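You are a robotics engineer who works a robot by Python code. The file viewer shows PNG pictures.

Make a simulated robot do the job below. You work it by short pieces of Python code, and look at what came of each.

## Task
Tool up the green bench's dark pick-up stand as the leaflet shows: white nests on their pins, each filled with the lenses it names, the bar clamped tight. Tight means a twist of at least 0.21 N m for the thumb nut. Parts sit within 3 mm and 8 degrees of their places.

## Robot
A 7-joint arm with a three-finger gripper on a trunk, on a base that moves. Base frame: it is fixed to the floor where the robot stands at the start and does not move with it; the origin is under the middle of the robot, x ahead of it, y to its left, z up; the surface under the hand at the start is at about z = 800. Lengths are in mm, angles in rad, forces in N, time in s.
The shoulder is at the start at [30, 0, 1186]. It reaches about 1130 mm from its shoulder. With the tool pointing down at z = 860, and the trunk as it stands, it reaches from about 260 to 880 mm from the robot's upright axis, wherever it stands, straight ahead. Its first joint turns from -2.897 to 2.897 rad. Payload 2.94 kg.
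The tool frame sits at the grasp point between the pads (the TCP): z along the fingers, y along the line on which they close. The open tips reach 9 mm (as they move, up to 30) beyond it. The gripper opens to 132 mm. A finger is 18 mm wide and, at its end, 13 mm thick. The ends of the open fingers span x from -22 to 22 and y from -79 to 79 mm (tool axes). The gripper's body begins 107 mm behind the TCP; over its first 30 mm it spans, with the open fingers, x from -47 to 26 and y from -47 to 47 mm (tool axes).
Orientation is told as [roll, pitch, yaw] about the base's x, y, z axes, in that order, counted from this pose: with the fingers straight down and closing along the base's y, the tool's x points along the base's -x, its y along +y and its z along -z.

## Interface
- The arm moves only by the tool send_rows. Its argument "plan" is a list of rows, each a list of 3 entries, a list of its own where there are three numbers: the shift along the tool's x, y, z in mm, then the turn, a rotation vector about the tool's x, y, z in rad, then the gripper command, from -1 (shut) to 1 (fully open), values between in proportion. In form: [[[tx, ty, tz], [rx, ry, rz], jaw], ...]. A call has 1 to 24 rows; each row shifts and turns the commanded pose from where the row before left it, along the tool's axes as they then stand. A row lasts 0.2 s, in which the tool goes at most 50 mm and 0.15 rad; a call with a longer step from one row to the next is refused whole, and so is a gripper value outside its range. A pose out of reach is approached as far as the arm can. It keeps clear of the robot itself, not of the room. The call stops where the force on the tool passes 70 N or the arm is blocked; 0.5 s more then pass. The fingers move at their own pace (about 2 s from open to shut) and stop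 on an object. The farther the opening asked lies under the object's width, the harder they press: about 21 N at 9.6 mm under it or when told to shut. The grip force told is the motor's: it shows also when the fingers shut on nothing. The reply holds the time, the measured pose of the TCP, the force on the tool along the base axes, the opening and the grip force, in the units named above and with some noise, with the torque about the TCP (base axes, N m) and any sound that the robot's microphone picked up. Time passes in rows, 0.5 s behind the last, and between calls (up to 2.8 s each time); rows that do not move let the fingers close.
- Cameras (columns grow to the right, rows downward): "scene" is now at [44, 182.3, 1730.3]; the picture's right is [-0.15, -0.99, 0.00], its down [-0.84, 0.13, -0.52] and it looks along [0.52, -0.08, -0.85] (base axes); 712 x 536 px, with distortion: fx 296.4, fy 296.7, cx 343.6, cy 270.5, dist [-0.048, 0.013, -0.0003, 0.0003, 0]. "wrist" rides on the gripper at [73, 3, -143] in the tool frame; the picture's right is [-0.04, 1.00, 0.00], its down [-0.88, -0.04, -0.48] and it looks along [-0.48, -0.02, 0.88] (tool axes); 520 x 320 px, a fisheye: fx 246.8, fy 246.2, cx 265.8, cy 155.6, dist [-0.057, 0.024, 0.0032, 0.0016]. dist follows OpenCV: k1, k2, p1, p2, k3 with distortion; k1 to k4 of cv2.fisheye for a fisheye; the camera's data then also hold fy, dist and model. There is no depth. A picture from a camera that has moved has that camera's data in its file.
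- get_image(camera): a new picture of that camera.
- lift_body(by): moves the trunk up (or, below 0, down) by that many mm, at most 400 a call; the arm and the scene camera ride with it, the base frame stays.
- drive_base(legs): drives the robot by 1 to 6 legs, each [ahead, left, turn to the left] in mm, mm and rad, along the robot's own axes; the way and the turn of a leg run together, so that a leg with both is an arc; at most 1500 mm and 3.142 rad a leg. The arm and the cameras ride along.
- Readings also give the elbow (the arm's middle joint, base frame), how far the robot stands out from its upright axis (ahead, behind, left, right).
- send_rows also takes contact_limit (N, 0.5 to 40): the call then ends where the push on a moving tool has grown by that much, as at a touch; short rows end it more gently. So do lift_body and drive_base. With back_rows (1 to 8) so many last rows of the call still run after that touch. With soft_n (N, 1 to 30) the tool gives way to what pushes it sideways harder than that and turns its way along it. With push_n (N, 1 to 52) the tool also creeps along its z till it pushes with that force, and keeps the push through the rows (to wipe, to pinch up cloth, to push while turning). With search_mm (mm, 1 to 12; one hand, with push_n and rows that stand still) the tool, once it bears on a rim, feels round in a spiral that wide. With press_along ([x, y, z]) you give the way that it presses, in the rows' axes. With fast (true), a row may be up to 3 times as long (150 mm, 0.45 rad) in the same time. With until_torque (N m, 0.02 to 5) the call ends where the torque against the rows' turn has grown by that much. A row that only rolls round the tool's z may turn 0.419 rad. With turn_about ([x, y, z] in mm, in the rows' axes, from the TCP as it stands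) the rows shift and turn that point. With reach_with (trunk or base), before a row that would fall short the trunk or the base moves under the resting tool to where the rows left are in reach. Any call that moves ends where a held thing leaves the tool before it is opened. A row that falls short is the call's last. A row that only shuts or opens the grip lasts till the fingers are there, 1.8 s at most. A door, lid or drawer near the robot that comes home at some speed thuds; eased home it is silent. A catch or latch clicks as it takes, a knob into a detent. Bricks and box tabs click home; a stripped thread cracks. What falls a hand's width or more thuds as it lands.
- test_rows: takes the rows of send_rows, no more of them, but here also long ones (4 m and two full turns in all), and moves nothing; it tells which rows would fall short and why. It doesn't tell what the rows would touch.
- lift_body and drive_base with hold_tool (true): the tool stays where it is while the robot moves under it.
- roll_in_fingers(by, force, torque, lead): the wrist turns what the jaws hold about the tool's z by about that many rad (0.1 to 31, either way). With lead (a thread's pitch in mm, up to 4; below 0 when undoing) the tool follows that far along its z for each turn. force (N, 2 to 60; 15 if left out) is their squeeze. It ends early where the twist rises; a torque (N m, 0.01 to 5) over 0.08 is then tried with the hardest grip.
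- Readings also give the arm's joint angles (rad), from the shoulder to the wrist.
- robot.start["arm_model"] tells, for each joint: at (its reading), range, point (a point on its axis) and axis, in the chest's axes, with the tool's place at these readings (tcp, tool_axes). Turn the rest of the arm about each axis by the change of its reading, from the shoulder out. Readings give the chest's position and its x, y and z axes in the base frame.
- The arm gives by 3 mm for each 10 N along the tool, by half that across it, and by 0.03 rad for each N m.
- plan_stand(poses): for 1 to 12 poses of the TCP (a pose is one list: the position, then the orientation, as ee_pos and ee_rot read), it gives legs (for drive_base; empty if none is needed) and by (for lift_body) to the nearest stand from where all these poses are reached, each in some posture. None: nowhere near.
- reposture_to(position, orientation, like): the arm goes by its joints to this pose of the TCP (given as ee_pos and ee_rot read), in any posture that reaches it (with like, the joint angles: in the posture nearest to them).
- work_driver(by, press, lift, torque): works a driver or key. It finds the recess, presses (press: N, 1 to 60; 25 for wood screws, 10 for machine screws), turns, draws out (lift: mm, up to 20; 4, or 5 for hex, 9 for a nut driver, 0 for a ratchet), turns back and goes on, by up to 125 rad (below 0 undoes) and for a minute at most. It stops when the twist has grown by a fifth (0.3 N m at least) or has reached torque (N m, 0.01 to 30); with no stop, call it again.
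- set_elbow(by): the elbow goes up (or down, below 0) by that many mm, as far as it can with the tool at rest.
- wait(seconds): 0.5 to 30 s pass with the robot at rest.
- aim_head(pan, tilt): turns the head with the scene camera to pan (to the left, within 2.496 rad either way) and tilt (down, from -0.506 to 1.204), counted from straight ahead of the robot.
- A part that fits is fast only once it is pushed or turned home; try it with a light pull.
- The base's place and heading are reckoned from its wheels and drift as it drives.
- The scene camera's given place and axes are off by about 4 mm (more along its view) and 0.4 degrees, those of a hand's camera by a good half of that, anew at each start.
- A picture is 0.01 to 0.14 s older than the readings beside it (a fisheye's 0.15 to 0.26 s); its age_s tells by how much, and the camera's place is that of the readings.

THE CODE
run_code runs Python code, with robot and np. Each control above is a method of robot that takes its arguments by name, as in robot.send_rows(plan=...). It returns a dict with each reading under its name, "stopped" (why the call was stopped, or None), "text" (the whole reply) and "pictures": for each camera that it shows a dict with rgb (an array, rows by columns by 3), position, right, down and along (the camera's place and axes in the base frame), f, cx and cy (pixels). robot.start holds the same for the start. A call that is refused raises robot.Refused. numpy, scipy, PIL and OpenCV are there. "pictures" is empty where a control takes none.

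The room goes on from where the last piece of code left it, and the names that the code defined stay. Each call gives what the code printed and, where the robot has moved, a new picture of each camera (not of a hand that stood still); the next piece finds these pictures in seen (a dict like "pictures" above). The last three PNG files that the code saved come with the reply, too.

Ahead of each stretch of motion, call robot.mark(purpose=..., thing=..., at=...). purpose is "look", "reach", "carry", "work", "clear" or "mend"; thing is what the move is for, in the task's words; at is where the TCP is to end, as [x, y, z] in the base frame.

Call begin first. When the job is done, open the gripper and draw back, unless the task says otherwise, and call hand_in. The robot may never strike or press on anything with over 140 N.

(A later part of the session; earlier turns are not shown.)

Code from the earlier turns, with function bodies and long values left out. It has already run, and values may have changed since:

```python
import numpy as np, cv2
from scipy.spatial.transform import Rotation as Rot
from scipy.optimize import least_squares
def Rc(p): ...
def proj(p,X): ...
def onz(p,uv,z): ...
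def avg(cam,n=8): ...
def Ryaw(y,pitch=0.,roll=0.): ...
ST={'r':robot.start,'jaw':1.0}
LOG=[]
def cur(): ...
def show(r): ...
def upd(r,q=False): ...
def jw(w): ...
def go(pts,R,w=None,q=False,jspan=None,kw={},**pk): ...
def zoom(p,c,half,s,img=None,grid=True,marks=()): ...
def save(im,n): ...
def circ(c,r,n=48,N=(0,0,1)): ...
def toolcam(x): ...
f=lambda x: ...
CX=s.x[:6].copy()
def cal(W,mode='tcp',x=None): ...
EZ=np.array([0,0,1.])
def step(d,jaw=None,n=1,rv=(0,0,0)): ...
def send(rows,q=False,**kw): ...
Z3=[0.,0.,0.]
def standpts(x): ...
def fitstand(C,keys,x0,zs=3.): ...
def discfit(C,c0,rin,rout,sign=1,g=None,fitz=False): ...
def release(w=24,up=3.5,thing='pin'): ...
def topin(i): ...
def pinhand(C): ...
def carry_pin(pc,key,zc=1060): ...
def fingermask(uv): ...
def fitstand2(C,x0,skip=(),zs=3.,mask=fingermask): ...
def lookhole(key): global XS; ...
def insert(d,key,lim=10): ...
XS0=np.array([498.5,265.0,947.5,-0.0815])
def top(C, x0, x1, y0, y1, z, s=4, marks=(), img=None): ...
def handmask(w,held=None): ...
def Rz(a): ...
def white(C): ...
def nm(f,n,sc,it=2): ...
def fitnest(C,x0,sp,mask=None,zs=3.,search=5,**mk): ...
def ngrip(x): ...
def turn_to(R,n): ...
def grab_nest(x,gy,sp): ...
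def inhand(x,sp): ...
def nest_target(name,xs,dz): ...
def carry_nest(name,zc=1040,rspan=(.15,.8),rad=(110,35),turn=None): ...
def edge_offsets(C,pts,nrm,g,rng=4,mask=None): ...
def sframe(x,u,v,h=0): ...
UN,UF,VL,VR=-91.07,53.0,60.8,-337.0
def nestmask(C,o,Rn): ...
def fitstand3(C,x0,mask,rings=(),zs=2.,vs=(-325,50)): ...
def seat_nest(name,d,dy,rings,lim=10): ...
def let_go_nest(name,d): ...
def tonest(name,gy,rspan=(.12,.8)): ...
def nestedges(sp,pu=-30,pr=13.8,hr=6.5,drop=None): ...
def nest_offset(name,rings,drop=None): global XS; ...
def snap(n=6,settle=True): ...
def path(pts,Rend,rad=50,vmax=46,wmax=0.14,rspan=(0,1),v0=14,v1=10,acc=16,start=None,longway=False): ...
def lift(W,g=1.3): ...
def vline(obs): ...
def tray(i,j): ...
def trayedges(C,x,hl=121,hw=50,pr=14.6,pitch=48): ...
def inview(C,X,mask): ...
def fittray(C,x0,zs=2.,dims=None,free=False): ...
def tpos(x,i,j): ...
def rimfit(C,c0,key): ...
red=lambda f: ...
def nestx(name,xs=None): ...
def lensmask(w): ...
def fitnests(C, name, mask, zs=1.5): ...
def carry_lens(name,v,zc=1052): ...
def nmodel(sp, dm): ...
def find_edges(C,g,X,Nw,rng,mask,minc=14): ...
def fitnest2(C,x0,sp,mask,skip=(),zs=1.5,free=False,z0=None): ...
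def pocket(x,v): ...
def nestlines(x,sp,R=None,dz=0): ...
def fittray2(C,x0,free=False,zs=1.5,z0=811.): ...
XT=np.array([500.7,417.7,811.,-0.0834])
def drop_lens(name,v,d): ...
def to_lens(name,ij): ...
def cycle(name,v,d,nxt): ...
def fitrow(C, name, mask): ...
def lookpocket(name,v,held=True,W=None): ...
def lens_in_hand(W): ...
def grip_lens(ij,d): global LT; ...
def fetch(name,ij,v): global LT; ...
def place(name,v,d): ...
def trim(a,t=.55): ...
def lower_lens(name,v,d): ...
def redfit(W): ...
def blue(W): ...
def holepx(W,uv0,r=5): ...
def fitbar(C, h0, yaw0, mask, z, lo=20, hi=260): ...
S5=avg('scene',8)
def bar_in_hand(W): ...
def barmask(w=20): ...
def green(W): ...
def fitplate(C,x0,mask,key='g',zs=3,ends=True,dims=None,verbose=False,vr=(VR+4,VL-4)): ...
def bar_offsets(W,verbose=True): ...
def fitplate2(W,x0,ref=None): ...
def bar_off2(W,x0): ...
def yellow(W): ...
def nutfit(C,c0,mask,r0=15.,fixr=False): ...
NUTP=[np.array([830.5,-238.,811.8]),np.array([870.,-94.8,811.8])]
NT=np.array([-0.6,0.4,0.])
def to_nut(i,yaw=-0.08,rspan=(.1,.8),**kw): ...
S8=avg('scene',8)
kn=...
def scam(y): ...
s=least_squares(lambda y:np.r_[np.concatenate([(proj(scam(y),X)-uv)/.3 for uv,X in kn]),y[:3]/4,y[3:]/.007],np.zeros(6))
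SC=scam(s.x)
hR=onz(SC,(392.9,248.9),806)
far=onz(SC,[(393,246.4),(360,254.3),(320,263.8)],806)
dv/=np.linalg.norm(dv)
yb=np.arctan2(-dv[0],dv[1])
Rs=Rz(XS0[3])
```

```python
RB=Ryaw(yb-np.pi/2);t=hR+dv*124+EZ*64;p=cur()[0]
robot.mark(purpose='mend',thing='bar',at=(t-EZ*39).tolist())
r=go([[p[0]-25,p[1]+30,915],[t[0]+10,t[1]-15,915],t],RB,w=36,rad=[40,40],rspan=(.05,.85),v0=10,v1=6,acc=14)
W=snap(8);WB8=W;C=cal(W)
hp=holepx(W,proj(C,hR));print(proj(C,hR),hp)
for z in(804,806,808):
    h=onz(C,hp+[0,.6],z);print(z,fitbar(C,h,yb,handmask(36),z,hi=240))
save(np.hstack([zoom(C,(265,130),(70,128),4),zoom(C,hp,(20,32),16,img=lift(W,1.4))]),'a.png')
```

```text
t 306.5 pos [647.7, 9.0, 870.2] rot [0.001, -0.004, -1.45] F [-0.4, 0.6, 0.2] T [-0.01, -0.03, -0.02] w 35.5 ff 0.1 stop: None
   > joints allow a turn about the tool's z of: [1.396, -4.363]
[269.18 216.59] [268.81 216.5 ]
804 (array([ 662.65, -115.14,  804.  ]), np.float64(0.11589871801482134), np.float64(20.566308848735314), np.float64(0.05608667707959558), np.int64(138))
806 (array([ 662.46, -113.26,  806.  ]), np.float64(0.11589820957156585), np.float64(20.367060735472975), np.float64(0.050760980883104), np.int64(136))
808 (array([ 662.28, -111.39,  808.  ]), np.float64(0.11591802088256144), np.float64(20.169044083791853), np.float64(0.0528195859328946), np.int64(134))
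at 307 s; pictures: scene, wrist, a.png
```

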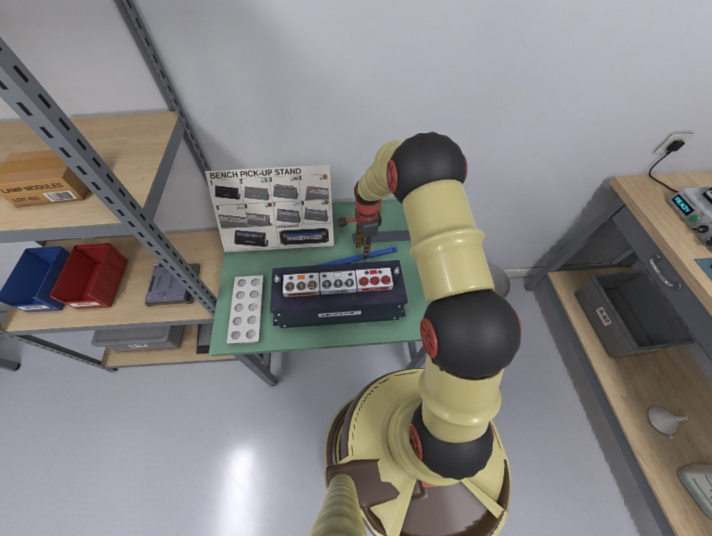

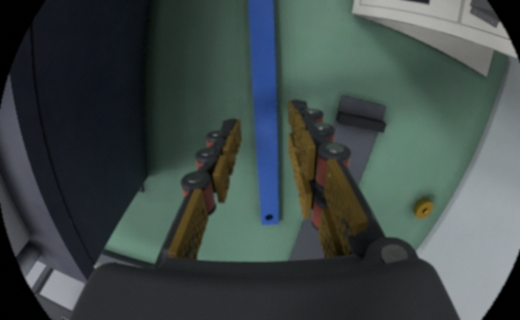

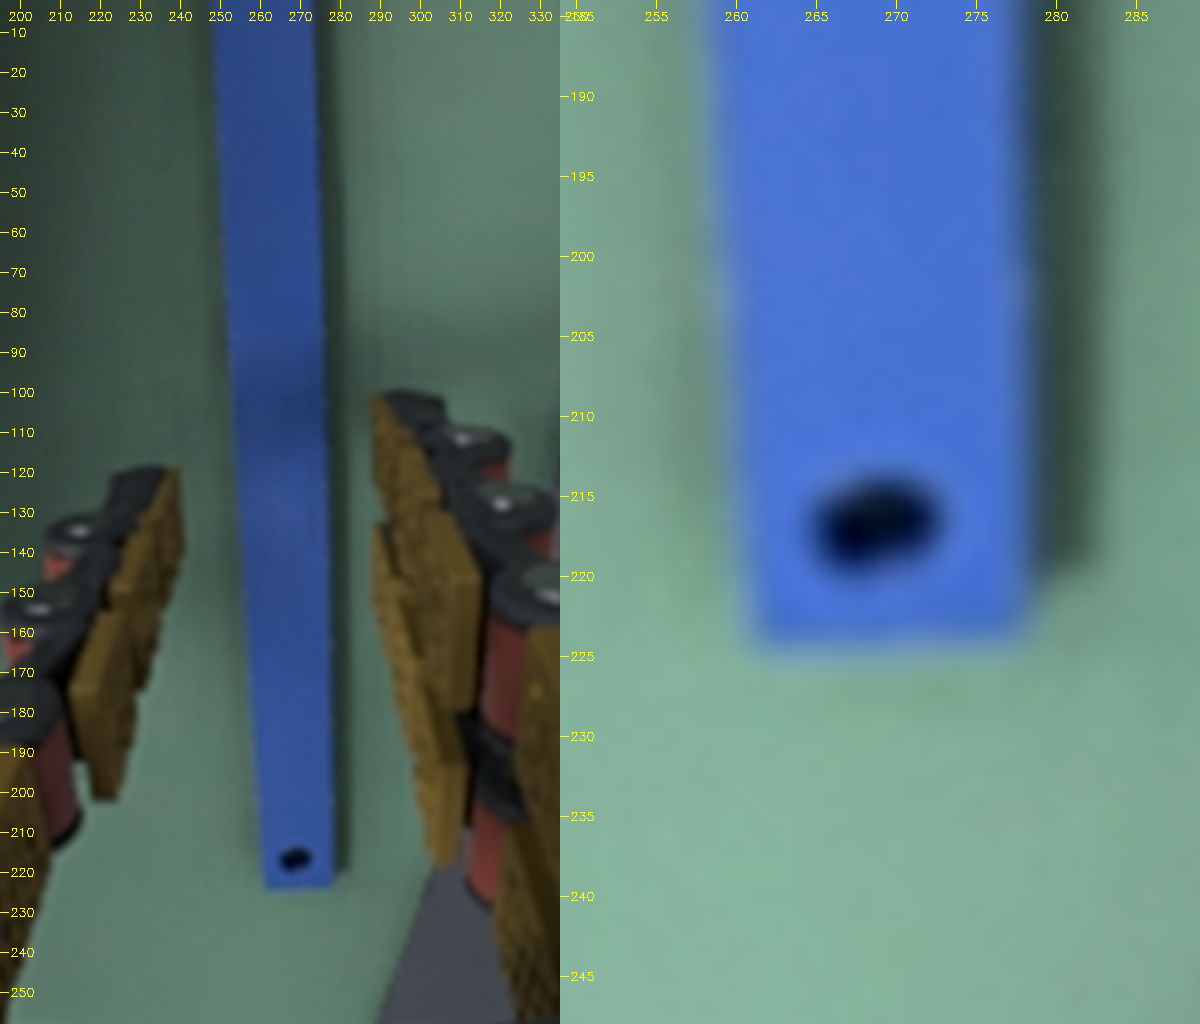

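```python
zb=805.6;h=onz(C,hp+[0,.6],zb);h,yb,wd,_,_=fitbar(C,h,yb,handmask(36),zb,hi=240)
RB=Ryaw(yb+0.004-np.pi/2);t=h+Rz(yb)[:,1]*124.2+EZ*24.5-RB@[0,.1,0];d=t-cur()[0];J=jw(36)
rv=turn_to(RB,1);rv[:2]=0;rv*=(0.5 if abs(rv[2])>.004 else 0)
r=send(step([d[0],d[1],d[2]+12],n=2,rv=rv,jaw=J)+step([0,0,-8],n=2,jaw=J)+step([0,0,-7],n=5,jaw=J),contact_limit=2.5)
W=snap(8);C=cal(W);hp2=holepx(W,(269,243));T=toolcam(CX);print(hp2,onz(T,hp2+[0,.6],24.7),bar_in_hand(W))
save(zoom(C,(265,130),(70,128),4),'a.png')
```

```text
t 310.1 pos [648.6, 10.1, 829.8] rot [0.0, -0.005, -1.451] F [-0.8, -0.3, 0.2] T [-0.02, 0.01, -0.01] w 35.5 ff 0.1 stop: stopped in row 9: the force on the tool changed by as much as was asked; the commanded pose now lies on the row's line, as far along as the tool got
   > joints allow a turn about the tool's z of: [1.396, -4.363]
   > stopped in row 9: the force on the tool changed by as much as was asked; the commanded pose now lies on the row's line, as far along as the tool got
[268.67 243.17] [-124.19   -0.9    24.7 ] (array([0.  , 0.35]), array([ 0. , 20.3]), np.int64(59))
at 311 s; pictures: scene, wrist, a.png
```

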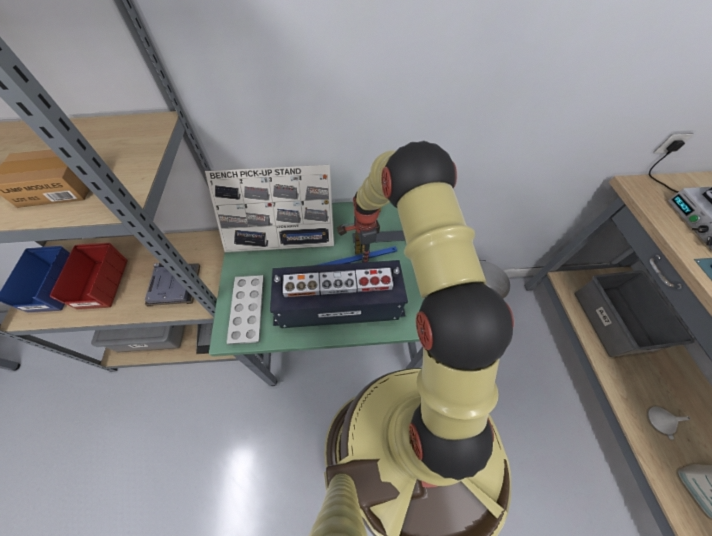

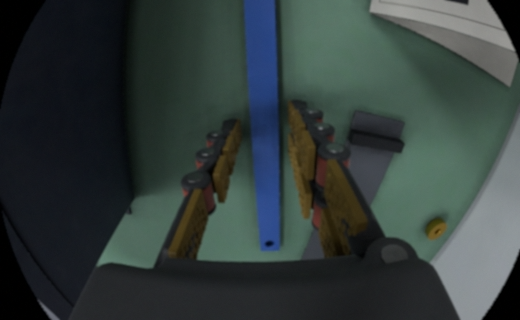

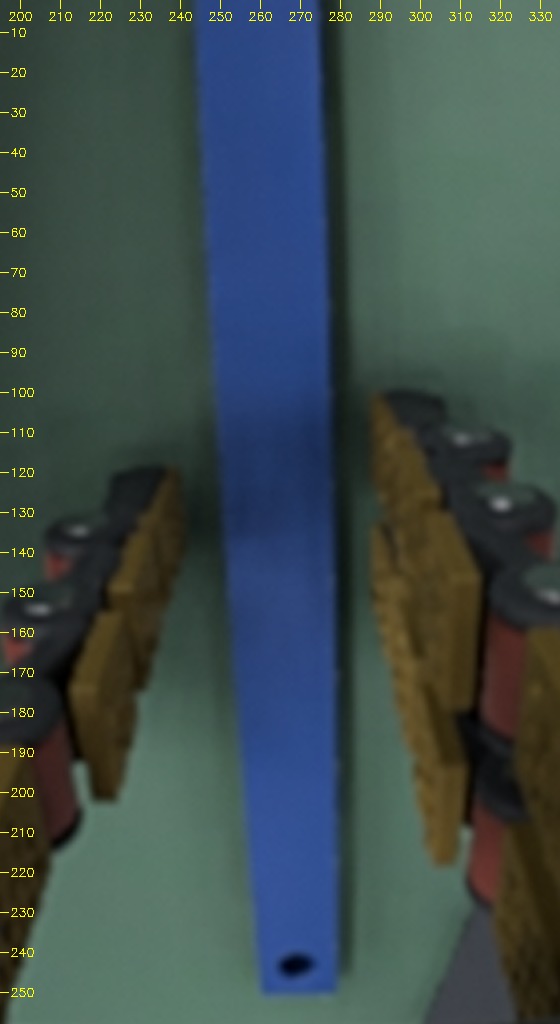

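```python
r=send([[Z3,Z3,-1.]]);assert 19<r['width']<21
r=send(step([0,0,4],jaw=-1)+step([0,0,9],jaw=-1)+step([0,0,14],jaw=-1)+step([0,0,13],jaw=-1))
W=snap(8);show(ST['r']);hp3=holepx(W,hp2);cl,wd,_=bar_in_hand(W);BZ=24.6;hx=onz(T,hp3+[0,.6],BZ)[0];print(hp3,hx,np.round(cl,4).tolist(),np.round(wd,4).tolist())
assert ST['r']['width']>19 and abs(hx+124.3)<2.5
BH=np.array([hx,np.polyval(cl,hx),BZ]);RBs=Ryaw(-0.083+cl[0]-np.pi/2);tb=sframe(XS0,[0],[-316])[0]+EZ*(40.5+9+6)-RBs@BH;p=cur()[0]
robot.mark(purpose='mend',thing='bar',at=(tb-EZ*25).tolist())
r=go([[p[0],p[1],1062],[tb[0],tb[1],1058],tb],RBs,rad=[60,22],v0=12,v1=4,acc=9,vmax=36,rspan=(0,.8))
W=snap(10);WB9=W;show(ST['r']);bar_offsets(W);dr,dl,x5=bar_off2(W,[498.5,264,947.8,-0.083])
```

```text
t 311.5 pos [648.0, 10.1, 829.2] rot [-0.002, -0.005, -1.451] F [0.0, 0.9, 0.0] T [0.01, 0.01, 0.0] w 20.2 ff 20.7 stop: None
   > mean force: [-0.07, -0.17, 0.11]
   > joints allow a turn about the tool's z of: [1.396, -4.363]
t 313.1 pos [647.4, 11.3, 870.3] rot [0.001, -0.004, -1.452] F [0.6, 0.5, -1.5] T [-0.06, -0.01, -0.03] w 20.2 ff 20.9 stop: None
   > joints allow a turn about the tool's z of: [1.396, -4.363]
t 313.6 pos [647.6, 11.4, 870.1] rot [0.0, -0.004, -1.452] F [0.0, 0.4, -2.0] T [-0.09, -0.01, 0.01] w 20.2 ff 20.7 stop: None
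   > mean force: [0.18, 0.1, -1.19]
[268.43 242.56] -123.07493213539168 [0.0056, -0.0853] [0.0032, 20.0822]
t 316.8 pos [484.8, 71.7, 1027.8] rot [-0.003, 0.002, -1.647] F [-0.2, 0.1, -1.2] T [-0.07, 0.0, 0.01] w 20.2 ff 20.7 stop: None
   > joints allow a turn about the tool's z of: [1.047, -4.712]
t 317.3 pos [485.3, 71.7, 1027.7] rot [-0.003, 0.002, -1.647] F [0.6, 0.1, -1.3] T [-0.09, 0.01, -0.01] w 20.2 ff 20.9 stop: None
   > mean force: [-0.24, -0.25, -2.12]
plate [499.08 263.92 948.68] -0.0838 -0.0809 [1, 37, 4, 0] nest ends [(-190, np.float64(0.04), 12), (-194, np.float64(1.03), 6), (-298, np.float64(0.21), 6)] hole x -123.4 line [0.0066, 0.1067]
right stud - hole [ -2.06   0.26 -13.67] left [ -2.21   0.25 -14.38]
[499.49 263.98 948.78] -0.0851 [(34, 0.09), (37, 0.14), (39, 0.09), (59, 1.0)] [-0.14  0.84  0.14] right [ -2.42   0.35 -13.57] left [ -1.59   0.34 -14.28]
at 317 s; pictures: scene, wrist
```

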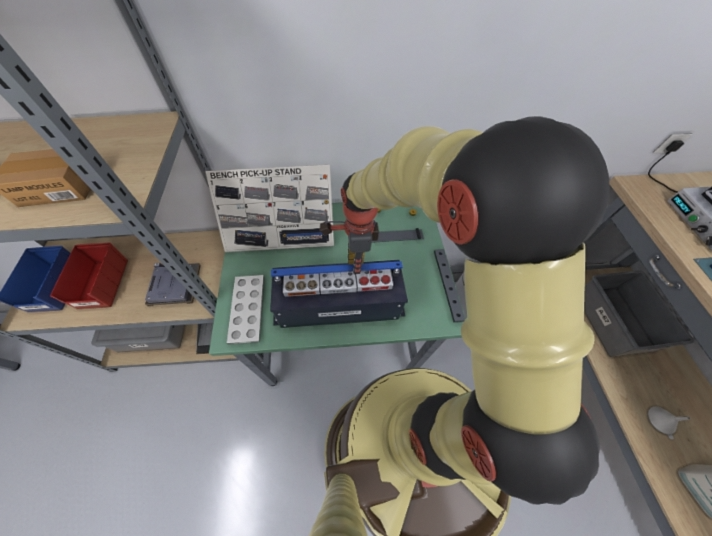

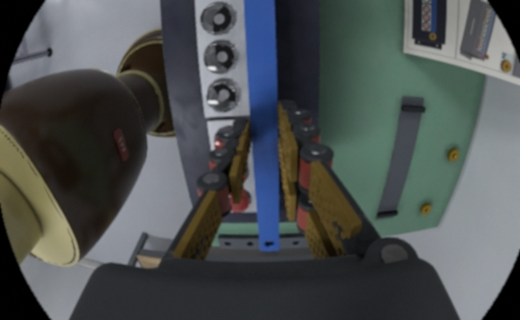

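```python
r=send(step([-1.6,0.2,-4.5],n=2,jaw=-1),q=True)
W=snap(10);show(ST['r']);bar_offsets(W);dr,dl,x5=bar_off2(W,x5)
```

```text
t 318.5 pos [481.7, 72.4, 1023.7] rot [-0.003, 0.002, -1.647] F [0.2, 0.8, -1.7] T [-0.09, 0.03, 0.0] w 20.2 ff 21.2 stop: None
   > mean force: [-0.06, 0.37, -1.53]
plate [498.25 263.54 947.66] -0.0835 -0.0843 [1, 38, 5, 0] nest ends [(-190, np.float64(0.2), 6), (-194, np.float64(1.09), 5), (-298, np.float64(0.55), 6)] hole x -123.4 line [0.0066, 0.0819]
right stud - hole [  0.34  -0.59 -10.7 ] left [  0.72  -0.6  -11.4 ]
[498.5  264.05 948.17] -0.086 [(43, 0.25), (38, 0.1), (40, 0.06), (55, 1.03)] [-0.15  0.76  0.49] right [ -0.02  -0.06 -10.18] left [  1.12  -0.07 -10.89]
at 319 s; pictures: scene, wrist
```

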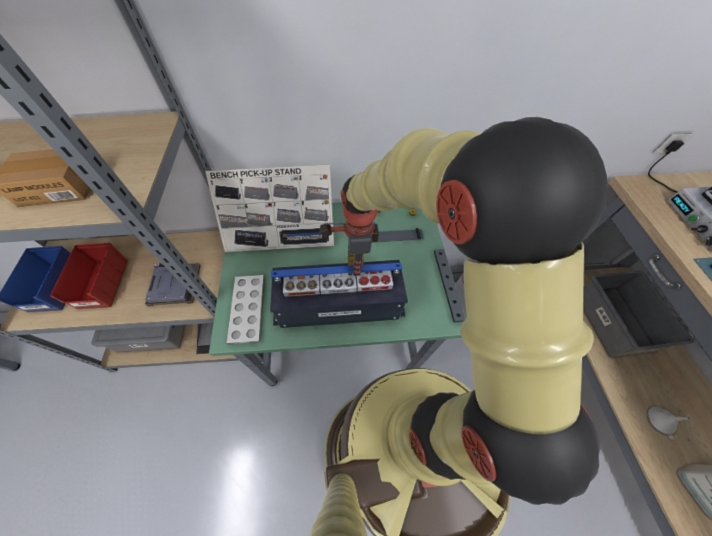

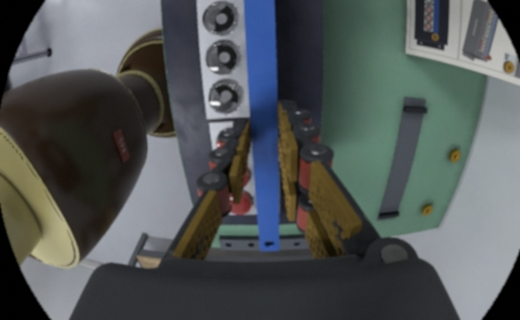

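```python
r=send(step([0,0,-22.5],n=12,jaw=-1),contact_limit=3.5)
W=snap(10);show(ST['r']);dr,dl,x7=bar_off2(W,x5);C=cal(W);print('TCP over plate',cur()[0][2]-x7[2])
S7=avg('scene',8)
save(np.hstack([zoom(C,(268,235),(22,22),14,img=lift(W,1.5)),zoom(C,(235,120),(44,44),7)]),'b.png')
save(zoom(S7,(340,275),(75,25),9),'a.png')
```

```text
t 321.4 pos [482.5, 72.7, 1003.7] rot [-0.003, 0.002, -1.647] F [-0.4, -0.6, -1.3] T [-0.14, 0.0, 0.03] w 20.2 ff 20.8 stop: stopped in row 12: the force on the tool changed by as much as was asked; the commanded pose now lies on the row's line, as far along as the tool got
   > joints allow a turn about the tool's z of: [1.047, -4.712]
   > stopped in row 12: the force on the tool changed by as much as was asked; the commanded pose now lies on the row's line, as far along as the tool got
t 321.9 pos [482.3, 72.3, 1004.2] rot [-0.002, 0.005, -1.646] F [0.0, -0.3, -1.6] T [-0.09, 0.0, -0.19] w 20.2 ff 21.2 stop: None
   > mean force: [0.25, -0.57, -1.24]
[498.94 264.59 948.44] -0.0834 [(34, 0.06), (39, 0.09), (40, 0.05), (56, 1.03)] [0.27 1.3  0.97] right [0.18 3.2  9.97] left [1.46 3.2  8.2 ]
TCP over plate 55.757058834991085
at 322 s; pictures: scene, wrist, b.png, a.png
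```

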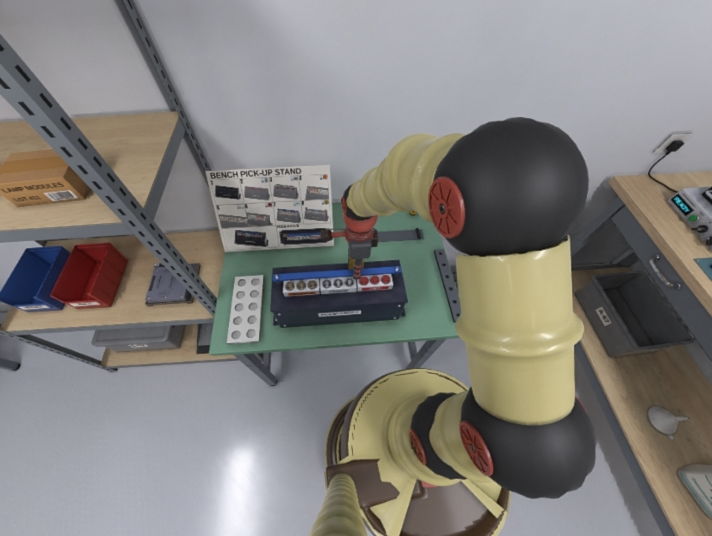

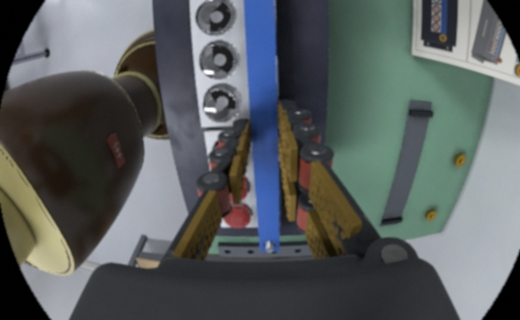

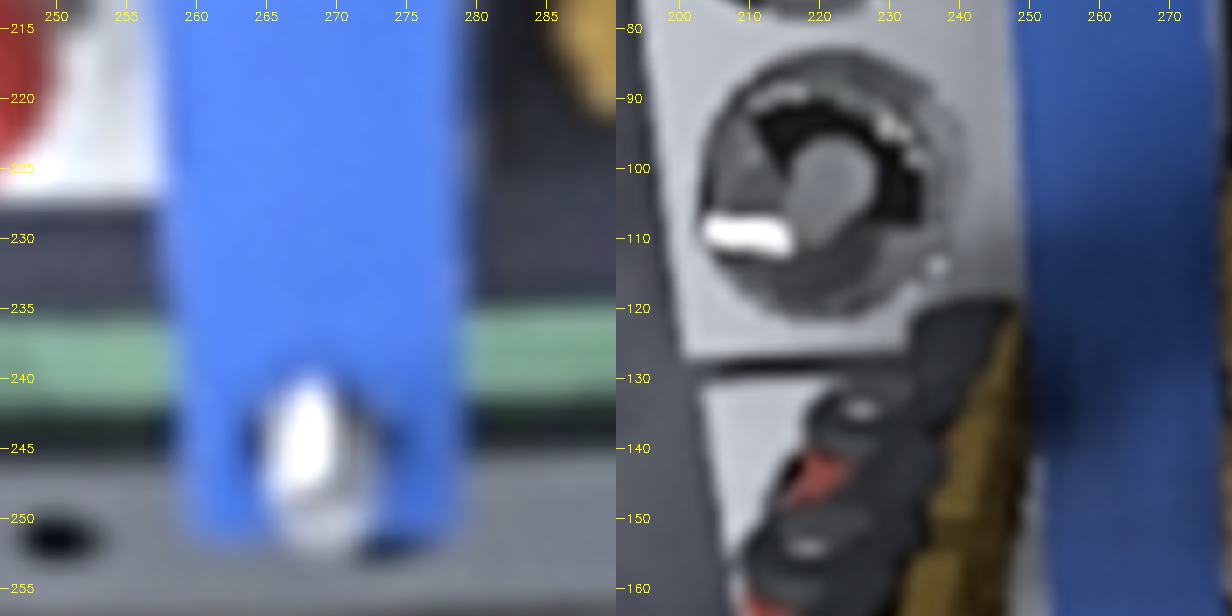

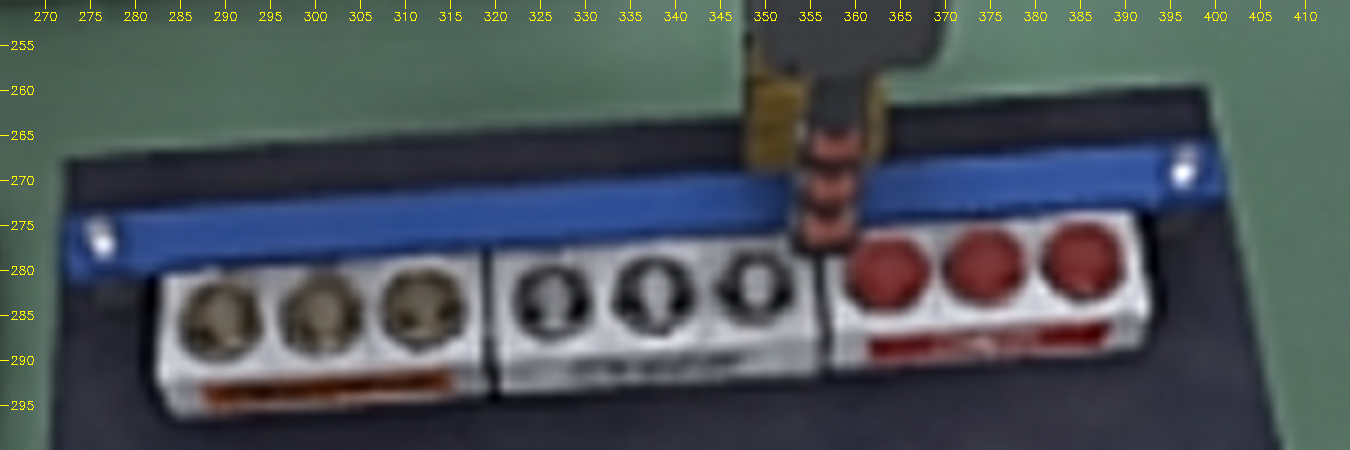

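```python
robot.mark(purpose='clear',thing='bar',at=(cur()[0]+EZ*30).tolist())
r=send([[Z3,Z3,jw(24.5)]])
W=snap(8);show(ST['r']);print(ST['jaw'],jw(24.5))
save(zoom(W,(255,125),(55,44),9,img=lift(W,1.3)),'a.png')
```

```text
t 323.0 pos [482.3, 72.7, 1004.2] rot [-0.004, 0.003, -1.646] F [0.3, -0.4, -0.1] T [-0.02, -0.02, -0.02] w 24.6 ff 0.0 stop: None
   > mean force: [0.25, -0.14, -0.26]
   > joints allow a turn about the tool's z of: [1.047, -4.712]
t 323.5 pos [482.2, 72.7, 1004.2] rot [-0.004, 0.003, -1.646] F [0.0, 0.2, -0.5] T [-0.05, 0.0, 0.01] w 24.6 ff 0.0 stop: None
   > mean force: [-0.03, -0.04, 0.27]
-0.6287878787878788 -0.6287878787878788
at 324 s; pictures: scene, wrist, a.png
```

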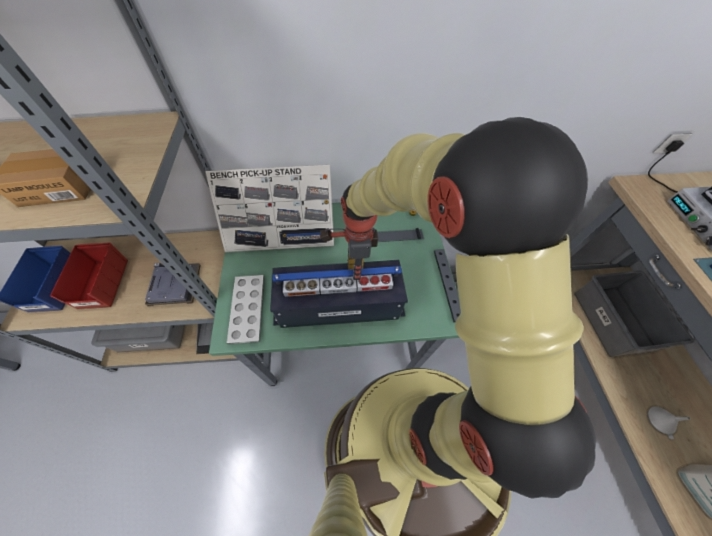

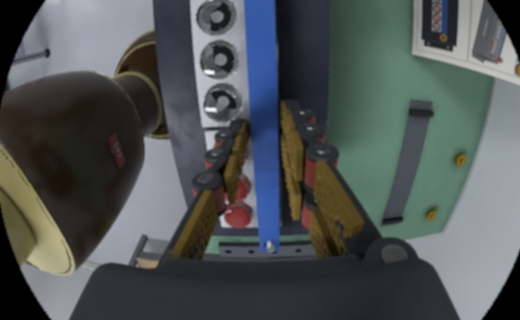

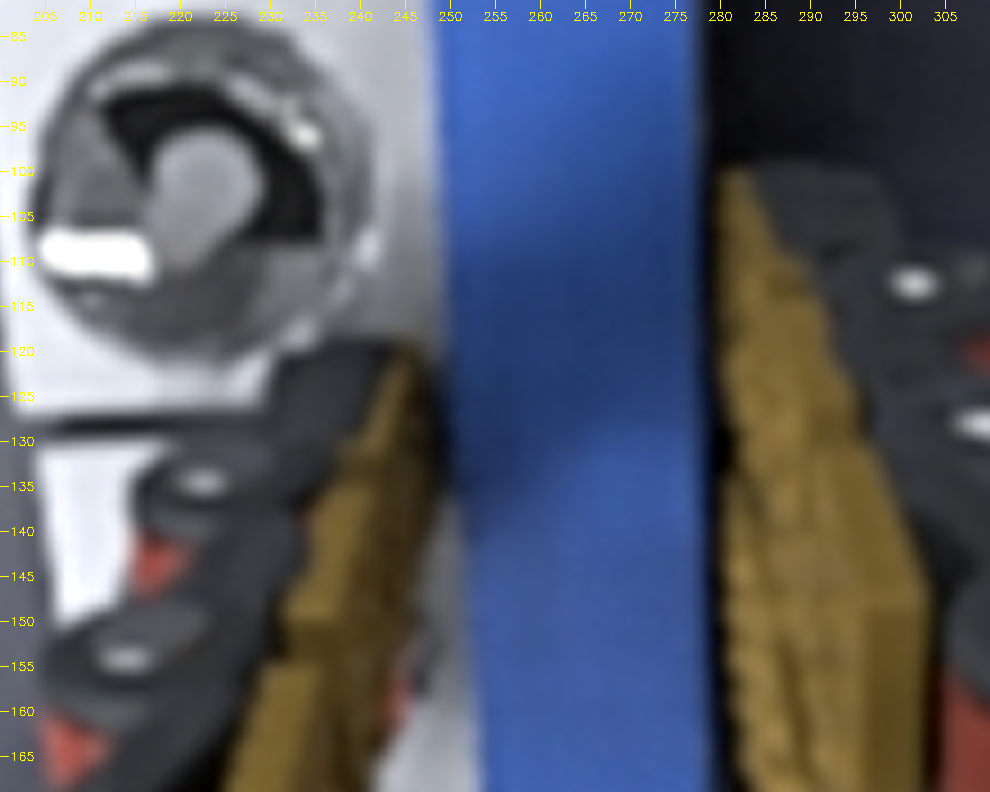

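```python
assert ST['r']['width']>24 and ST['r']['finger_force']<1
NUTP[0]=np.array([831.3,-235.5,811.5])
WN=to_nut(0)
S8=avg('scene',8);save(zoom(S8,(340,275),(75,25),9),'b.png')
```

```text
t 327.8 pos [831.6, -238.4, 862.1] rot [0.002, -0.001, -0.081] F [-0.2, -0.4, 0.2] T [0.0, -0.02, 0.01] w 43.6 ff 0.0 stop: None
   > joints allow a turn about the tool's z of: [3.142, -2.793]
(array([ 832.37, -234.3 ,  809.  ]), np.float64(15.041821077940526), np.float64(0.10908593321628146), np.int64(60))
(array([ 831.29, -234.2 ,  812.  ]), np.float64(14.811968782810204), np.float64(0.1067675006733495), np.int64(60))
(array([ 830.21, -234.11,  815.  ]), np.float64(14.581694304208654), np.float64(0.1062121153663611), np.int64(60))
at 328 s; pictures: scene, wrist, a.png, b.png
```

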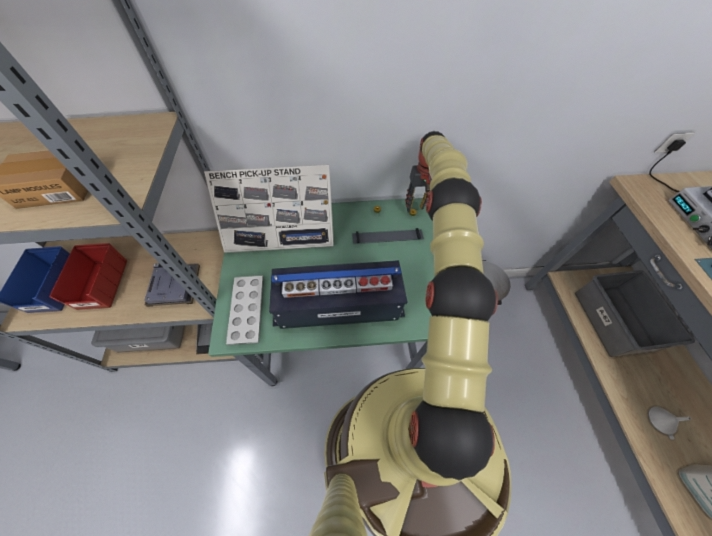

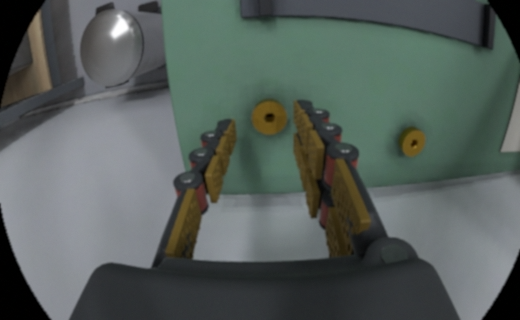

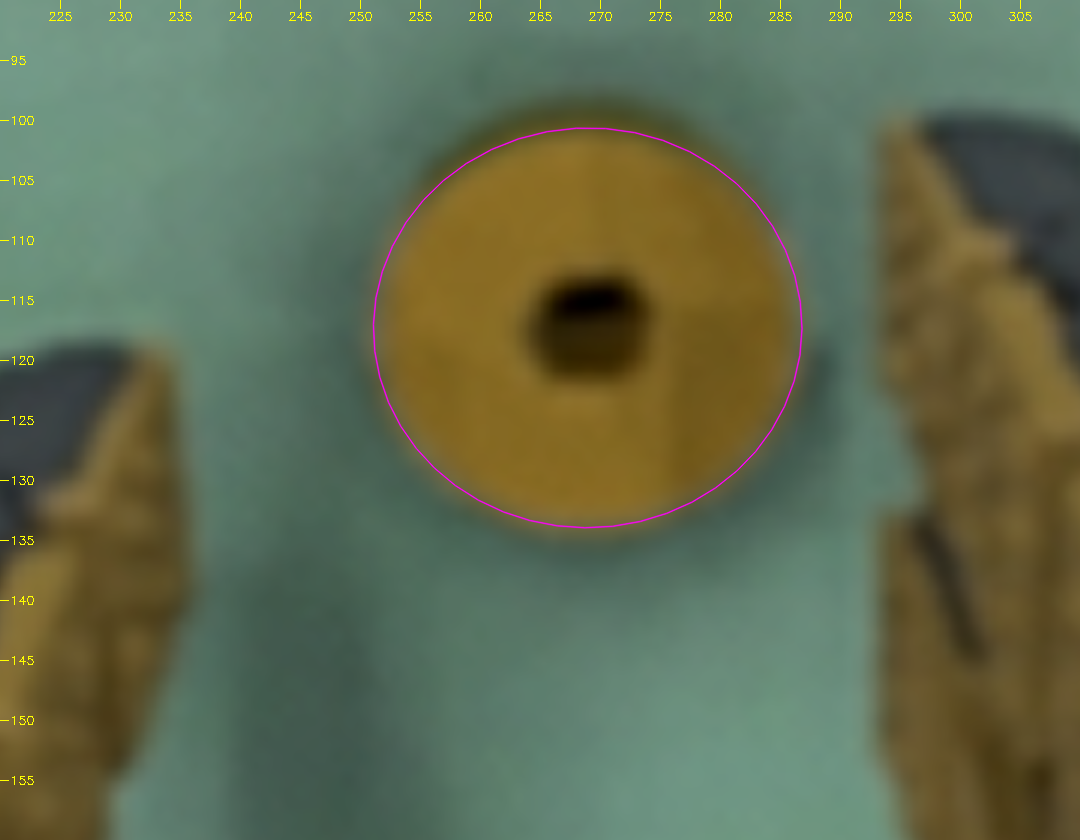

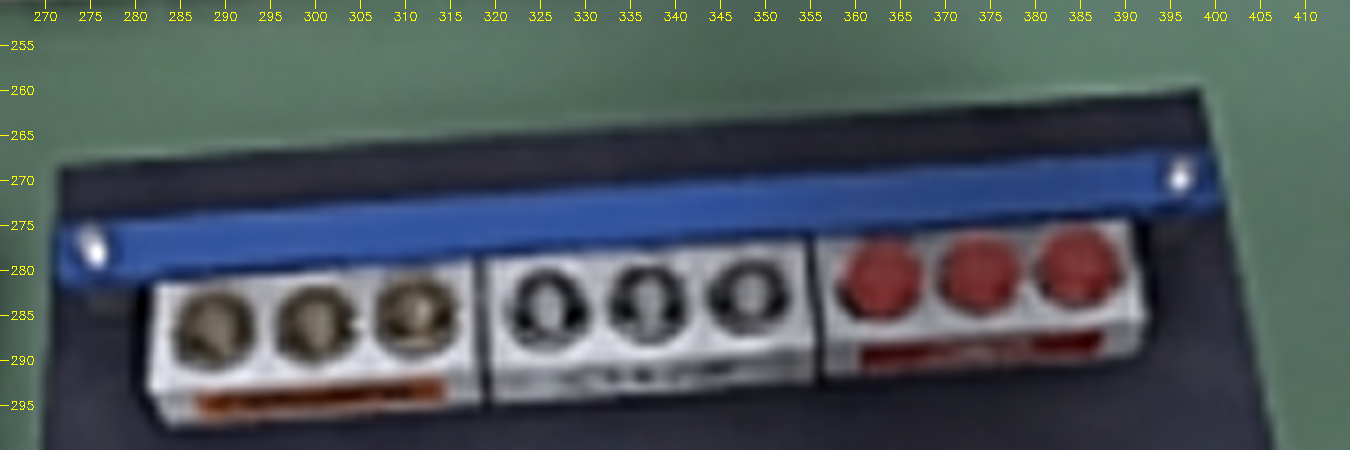

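```python
import inspect
print(cur(), ST['jaw'])
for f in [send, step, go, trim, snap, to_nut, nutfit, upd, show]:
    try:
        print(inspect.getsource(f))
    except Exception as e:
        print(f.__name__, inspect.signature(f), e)
W=avg('wrist',4); S=avg('scene',4)
save(zoom(W,(260,160),(260,160),2),'w.png')
save(zoom(S,(356,268),(356,268),1.5),'s.png')
```

```text
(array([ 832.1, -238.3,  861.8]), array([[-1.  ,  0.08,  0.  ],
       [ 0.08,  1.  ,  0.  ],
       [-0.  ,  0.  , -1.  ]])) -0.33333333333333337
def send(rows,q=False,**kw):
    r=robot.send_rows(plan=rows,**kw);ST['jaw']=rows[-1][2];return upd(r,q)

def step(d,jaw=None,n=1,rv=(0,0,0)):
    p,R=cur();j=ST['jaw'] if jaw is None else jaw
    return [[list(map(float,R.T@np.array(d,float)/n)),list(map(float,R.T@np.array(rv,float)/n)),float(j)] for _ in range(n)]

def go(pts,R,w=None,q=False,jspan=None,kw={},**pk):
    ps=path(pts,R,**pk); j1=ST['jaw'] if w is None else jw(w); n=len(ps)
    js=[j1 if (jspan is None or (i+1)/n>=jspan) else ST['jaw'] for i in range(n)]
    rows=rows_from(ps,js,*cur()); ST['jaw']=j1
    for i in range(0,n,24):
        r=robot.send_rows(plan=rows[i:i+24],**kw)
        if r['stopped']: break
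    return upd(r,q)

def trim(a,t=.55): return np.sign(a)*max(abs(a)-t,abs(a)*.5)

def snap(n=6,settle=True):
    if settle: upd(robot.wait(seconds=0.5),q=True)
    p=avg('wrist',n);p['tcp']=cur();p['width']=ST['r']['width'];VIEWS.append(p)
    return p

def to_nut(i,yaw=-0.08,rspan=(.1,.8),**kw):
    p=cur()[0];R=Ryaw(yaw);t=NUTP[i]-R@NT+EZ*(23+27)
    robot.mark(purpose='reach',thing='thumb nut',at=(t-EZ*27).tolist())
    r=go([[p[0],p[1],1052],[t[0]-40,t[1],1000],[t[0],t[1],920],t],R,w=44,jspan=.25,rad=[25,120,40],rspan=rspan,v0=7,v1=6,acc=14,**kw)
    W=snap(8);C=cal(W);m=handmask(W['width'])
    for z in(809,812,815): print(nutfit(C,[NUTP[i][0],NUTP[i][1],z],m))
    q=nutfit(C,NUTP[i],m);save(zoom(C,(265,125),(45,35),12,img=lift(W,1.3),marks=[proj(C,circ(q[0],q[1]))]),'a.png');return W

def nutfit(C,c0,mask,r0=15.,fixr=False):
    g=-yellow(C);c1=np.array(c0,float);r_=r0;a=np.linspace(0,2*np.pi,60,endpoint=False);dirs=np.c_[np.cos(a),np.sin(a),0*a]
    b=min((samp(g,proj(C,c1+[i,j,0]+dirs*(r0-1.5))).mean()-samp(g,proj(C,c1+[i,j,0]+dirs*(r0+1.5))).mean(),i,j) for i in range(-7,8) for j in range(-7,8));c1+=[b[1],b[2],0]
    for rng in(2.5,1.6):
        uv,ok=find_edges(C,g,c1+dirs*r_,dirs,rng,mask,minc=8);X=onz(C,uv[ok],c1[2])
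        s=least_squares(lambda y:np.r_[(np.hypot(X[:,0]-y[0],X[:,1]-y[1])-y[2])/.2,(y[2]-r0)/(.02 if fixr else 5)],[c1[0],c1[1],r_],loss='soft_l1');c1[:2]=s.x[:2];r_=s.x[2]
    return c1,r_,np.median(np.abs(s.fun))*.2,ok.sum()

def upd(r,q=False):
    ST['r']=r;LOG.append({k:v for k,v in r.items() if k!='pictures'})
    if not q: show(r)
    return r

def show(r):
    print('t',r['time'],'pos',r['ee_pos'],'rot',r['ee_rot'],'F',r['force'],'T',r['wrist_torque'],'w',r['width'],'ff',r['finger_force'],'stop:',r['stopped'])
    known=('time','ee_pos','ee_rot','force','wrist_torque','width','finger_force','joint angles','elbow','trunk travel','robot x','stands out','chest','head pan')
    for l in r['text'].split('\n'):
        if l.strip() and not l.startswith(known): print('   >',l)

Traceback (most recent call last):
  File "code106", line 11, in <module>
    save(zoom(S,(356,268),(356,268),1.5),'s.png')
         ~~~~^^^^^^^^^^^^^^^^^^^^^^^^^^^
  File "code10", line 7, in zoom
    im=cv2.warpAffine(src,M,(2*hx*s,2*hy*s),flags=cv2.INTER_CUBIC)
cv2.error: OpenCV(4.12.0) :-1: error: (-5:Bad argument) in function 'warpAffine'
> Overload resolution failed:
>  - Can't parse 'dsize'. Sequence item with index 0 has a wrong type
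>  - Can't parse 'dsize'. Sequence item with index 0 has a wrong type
at 328 s; pictures: w.png
```

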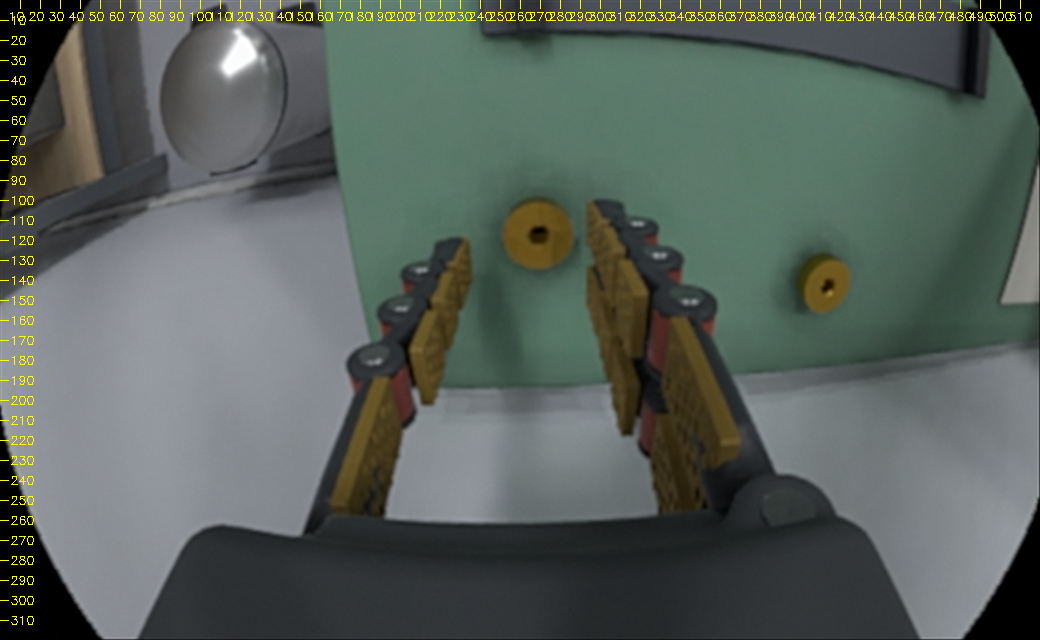

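```python
save(zoom(S,(356,268),(356,268),2),'s.png')
C=cal(WN)
save(zoom(C,(269,118),(35,28),14,img=lift(WN,1.3)),'a.png')
save(zoom(C,(412,142),(35,28),14,img=lift(WN,1.3)),'b.png')
```

```text
at 328 s; pictures: s.png, a.png, b.png
```

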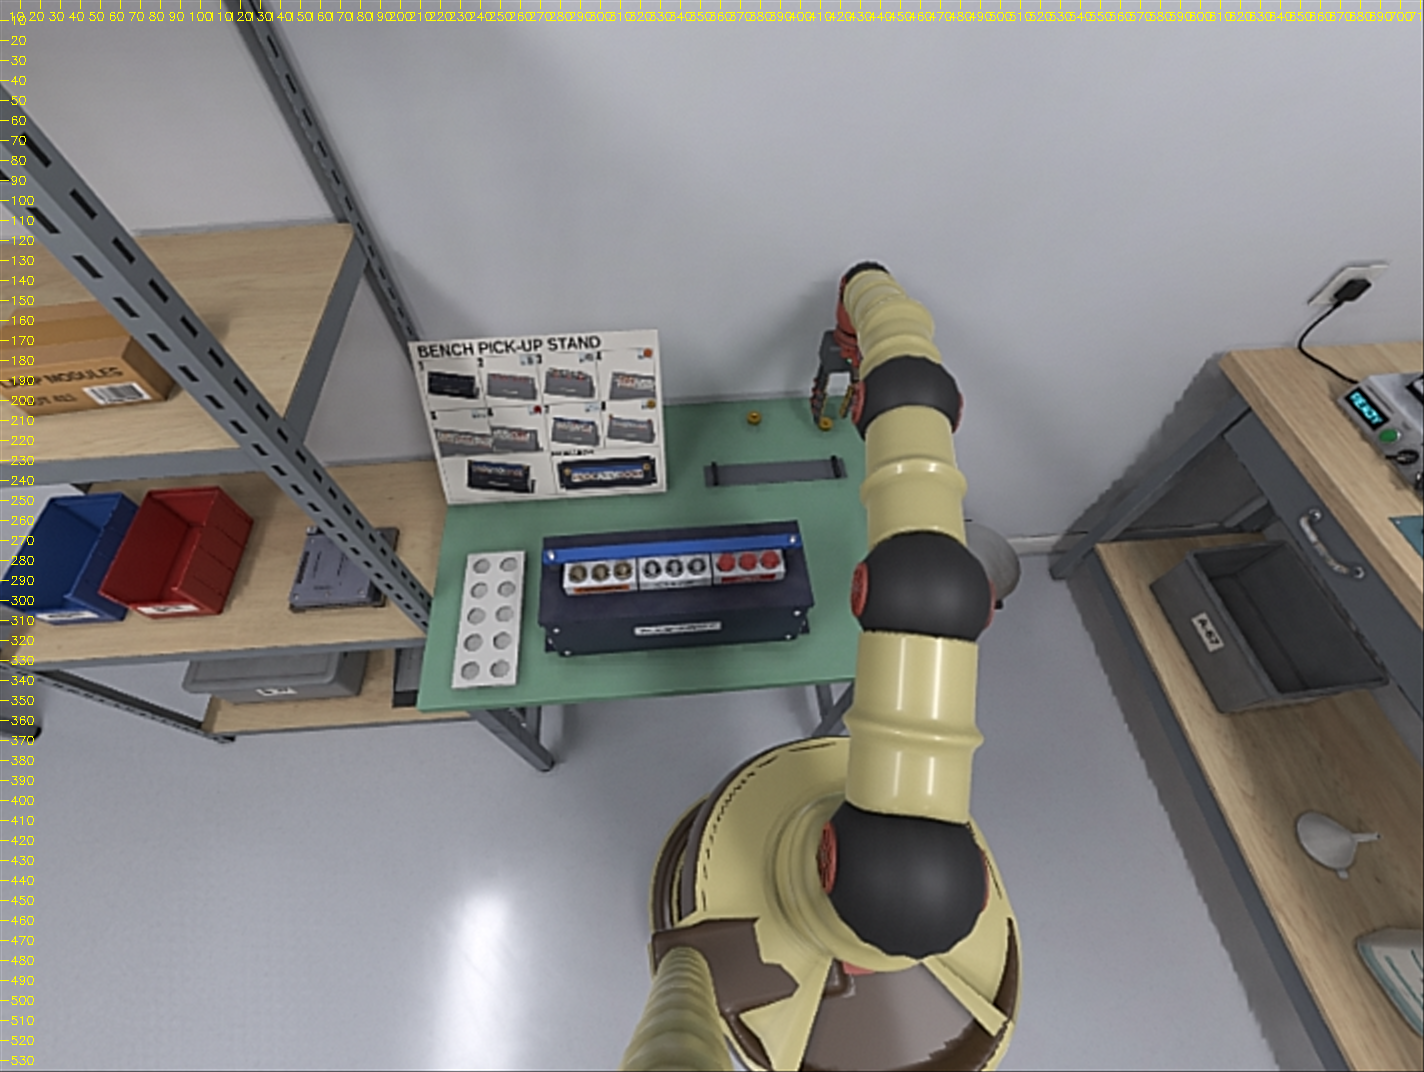

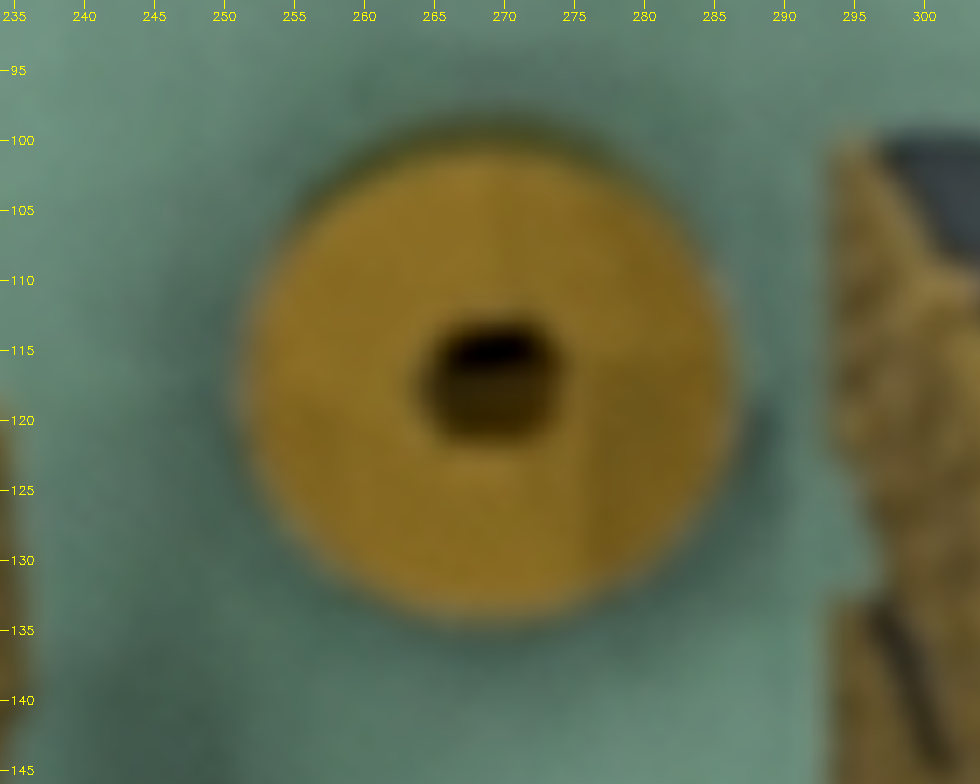

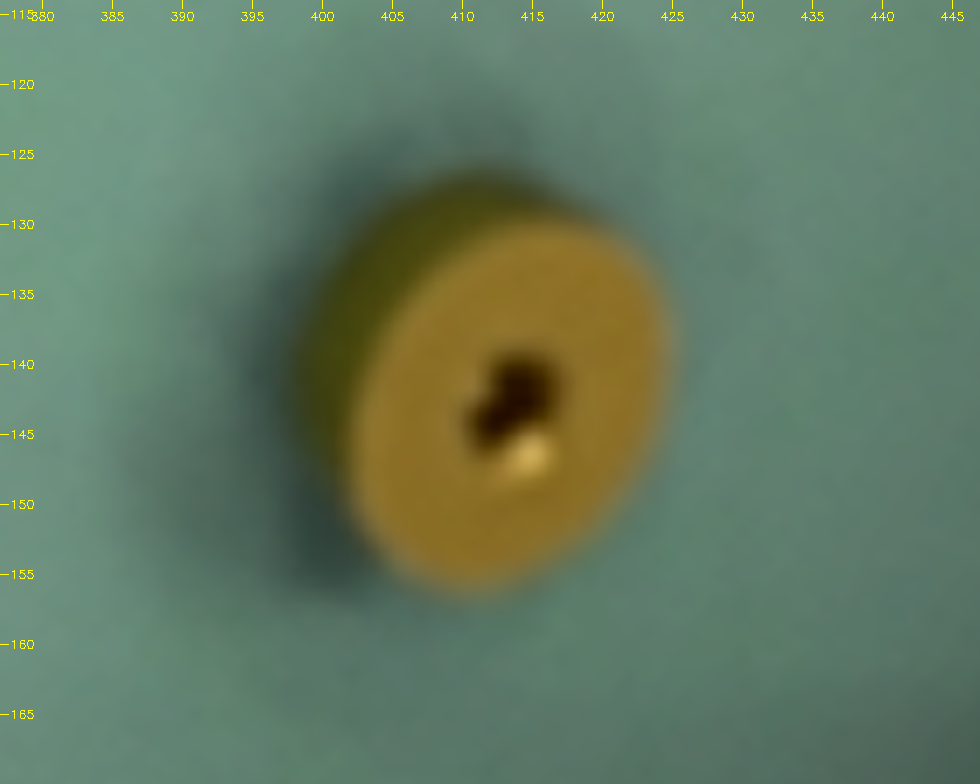

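```python
p,R=cur()
tgt=np.array([831.8,-234.3,0])-R@np.array([NT[0],NT[1],0]); tgt[2]=834.5
robot.mark(purpose='reach',thing='thumb nut',at=tgt.tolist())
p0=np.array([831.7,-238.4,862.0])
d=tgt-p0; d[0]-=0.4; d[1]=trim(d[1],.3)
print(d)
rows=step([d[0]*.5,d[1]*.5,-5],jaw=jw(44))+step([d[0]*.5,d[1]*.5,-8],jaw=jw(44))+step([0,0,-8],jaw=jw(44))+step([0,0,d[2]+21],jaw=jw(44))
send(rows,contact_limit=6)
W=snap(8);C=cal(W);m=handmask(W['width'])
p,R=cur();print(p)
for z in (809,811,813):
    q=nutfit(C,[831.8,-234.3,z],m);print(q,R.T@(q[0]-p))
save(zoom(C,(265,135),(60,45),8,img=lift(W,1.3),marks=[proj(C,circ(q[0],q[1]))]),'a.png')
```

```text
[ -0.93   3.45 -27.5 ]
t 330.7 pos [829.7, -234.0, 836.1] rot [0.002, -0.001, -0.083] F [-0.8, 1.7, 0.1] T [0.02, -0.04, -0.02] w 43.6 ff 0.0 stop: None
   > joints allow a turn about the tool's z of: [3.142, -2.793]
[ 829.9 -233.9  836.1]
(array([ 832.95, -234.85,  809.  ]), np.float64(15.27075347051277), np.float64(0.05476655440413403), np.int64(60)) [-3.09 -0.75 27.1 ]
(array([ 832.09, -234.72,  811.  ]), np.float64(15.092158226115114), np.float64(0.05532175436486142), np.int64(60)) [-2.22 -0.69 25.1 ]
(array([ 831.22, -234.6 ,  813.  ]), np.float64(14.913173442131889), np.float64(0.057278326911307076), np.int64(60)) [-1.35 -0.63 23.1 ]
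at 331 s; pictures: scene, wrist, a.png
```

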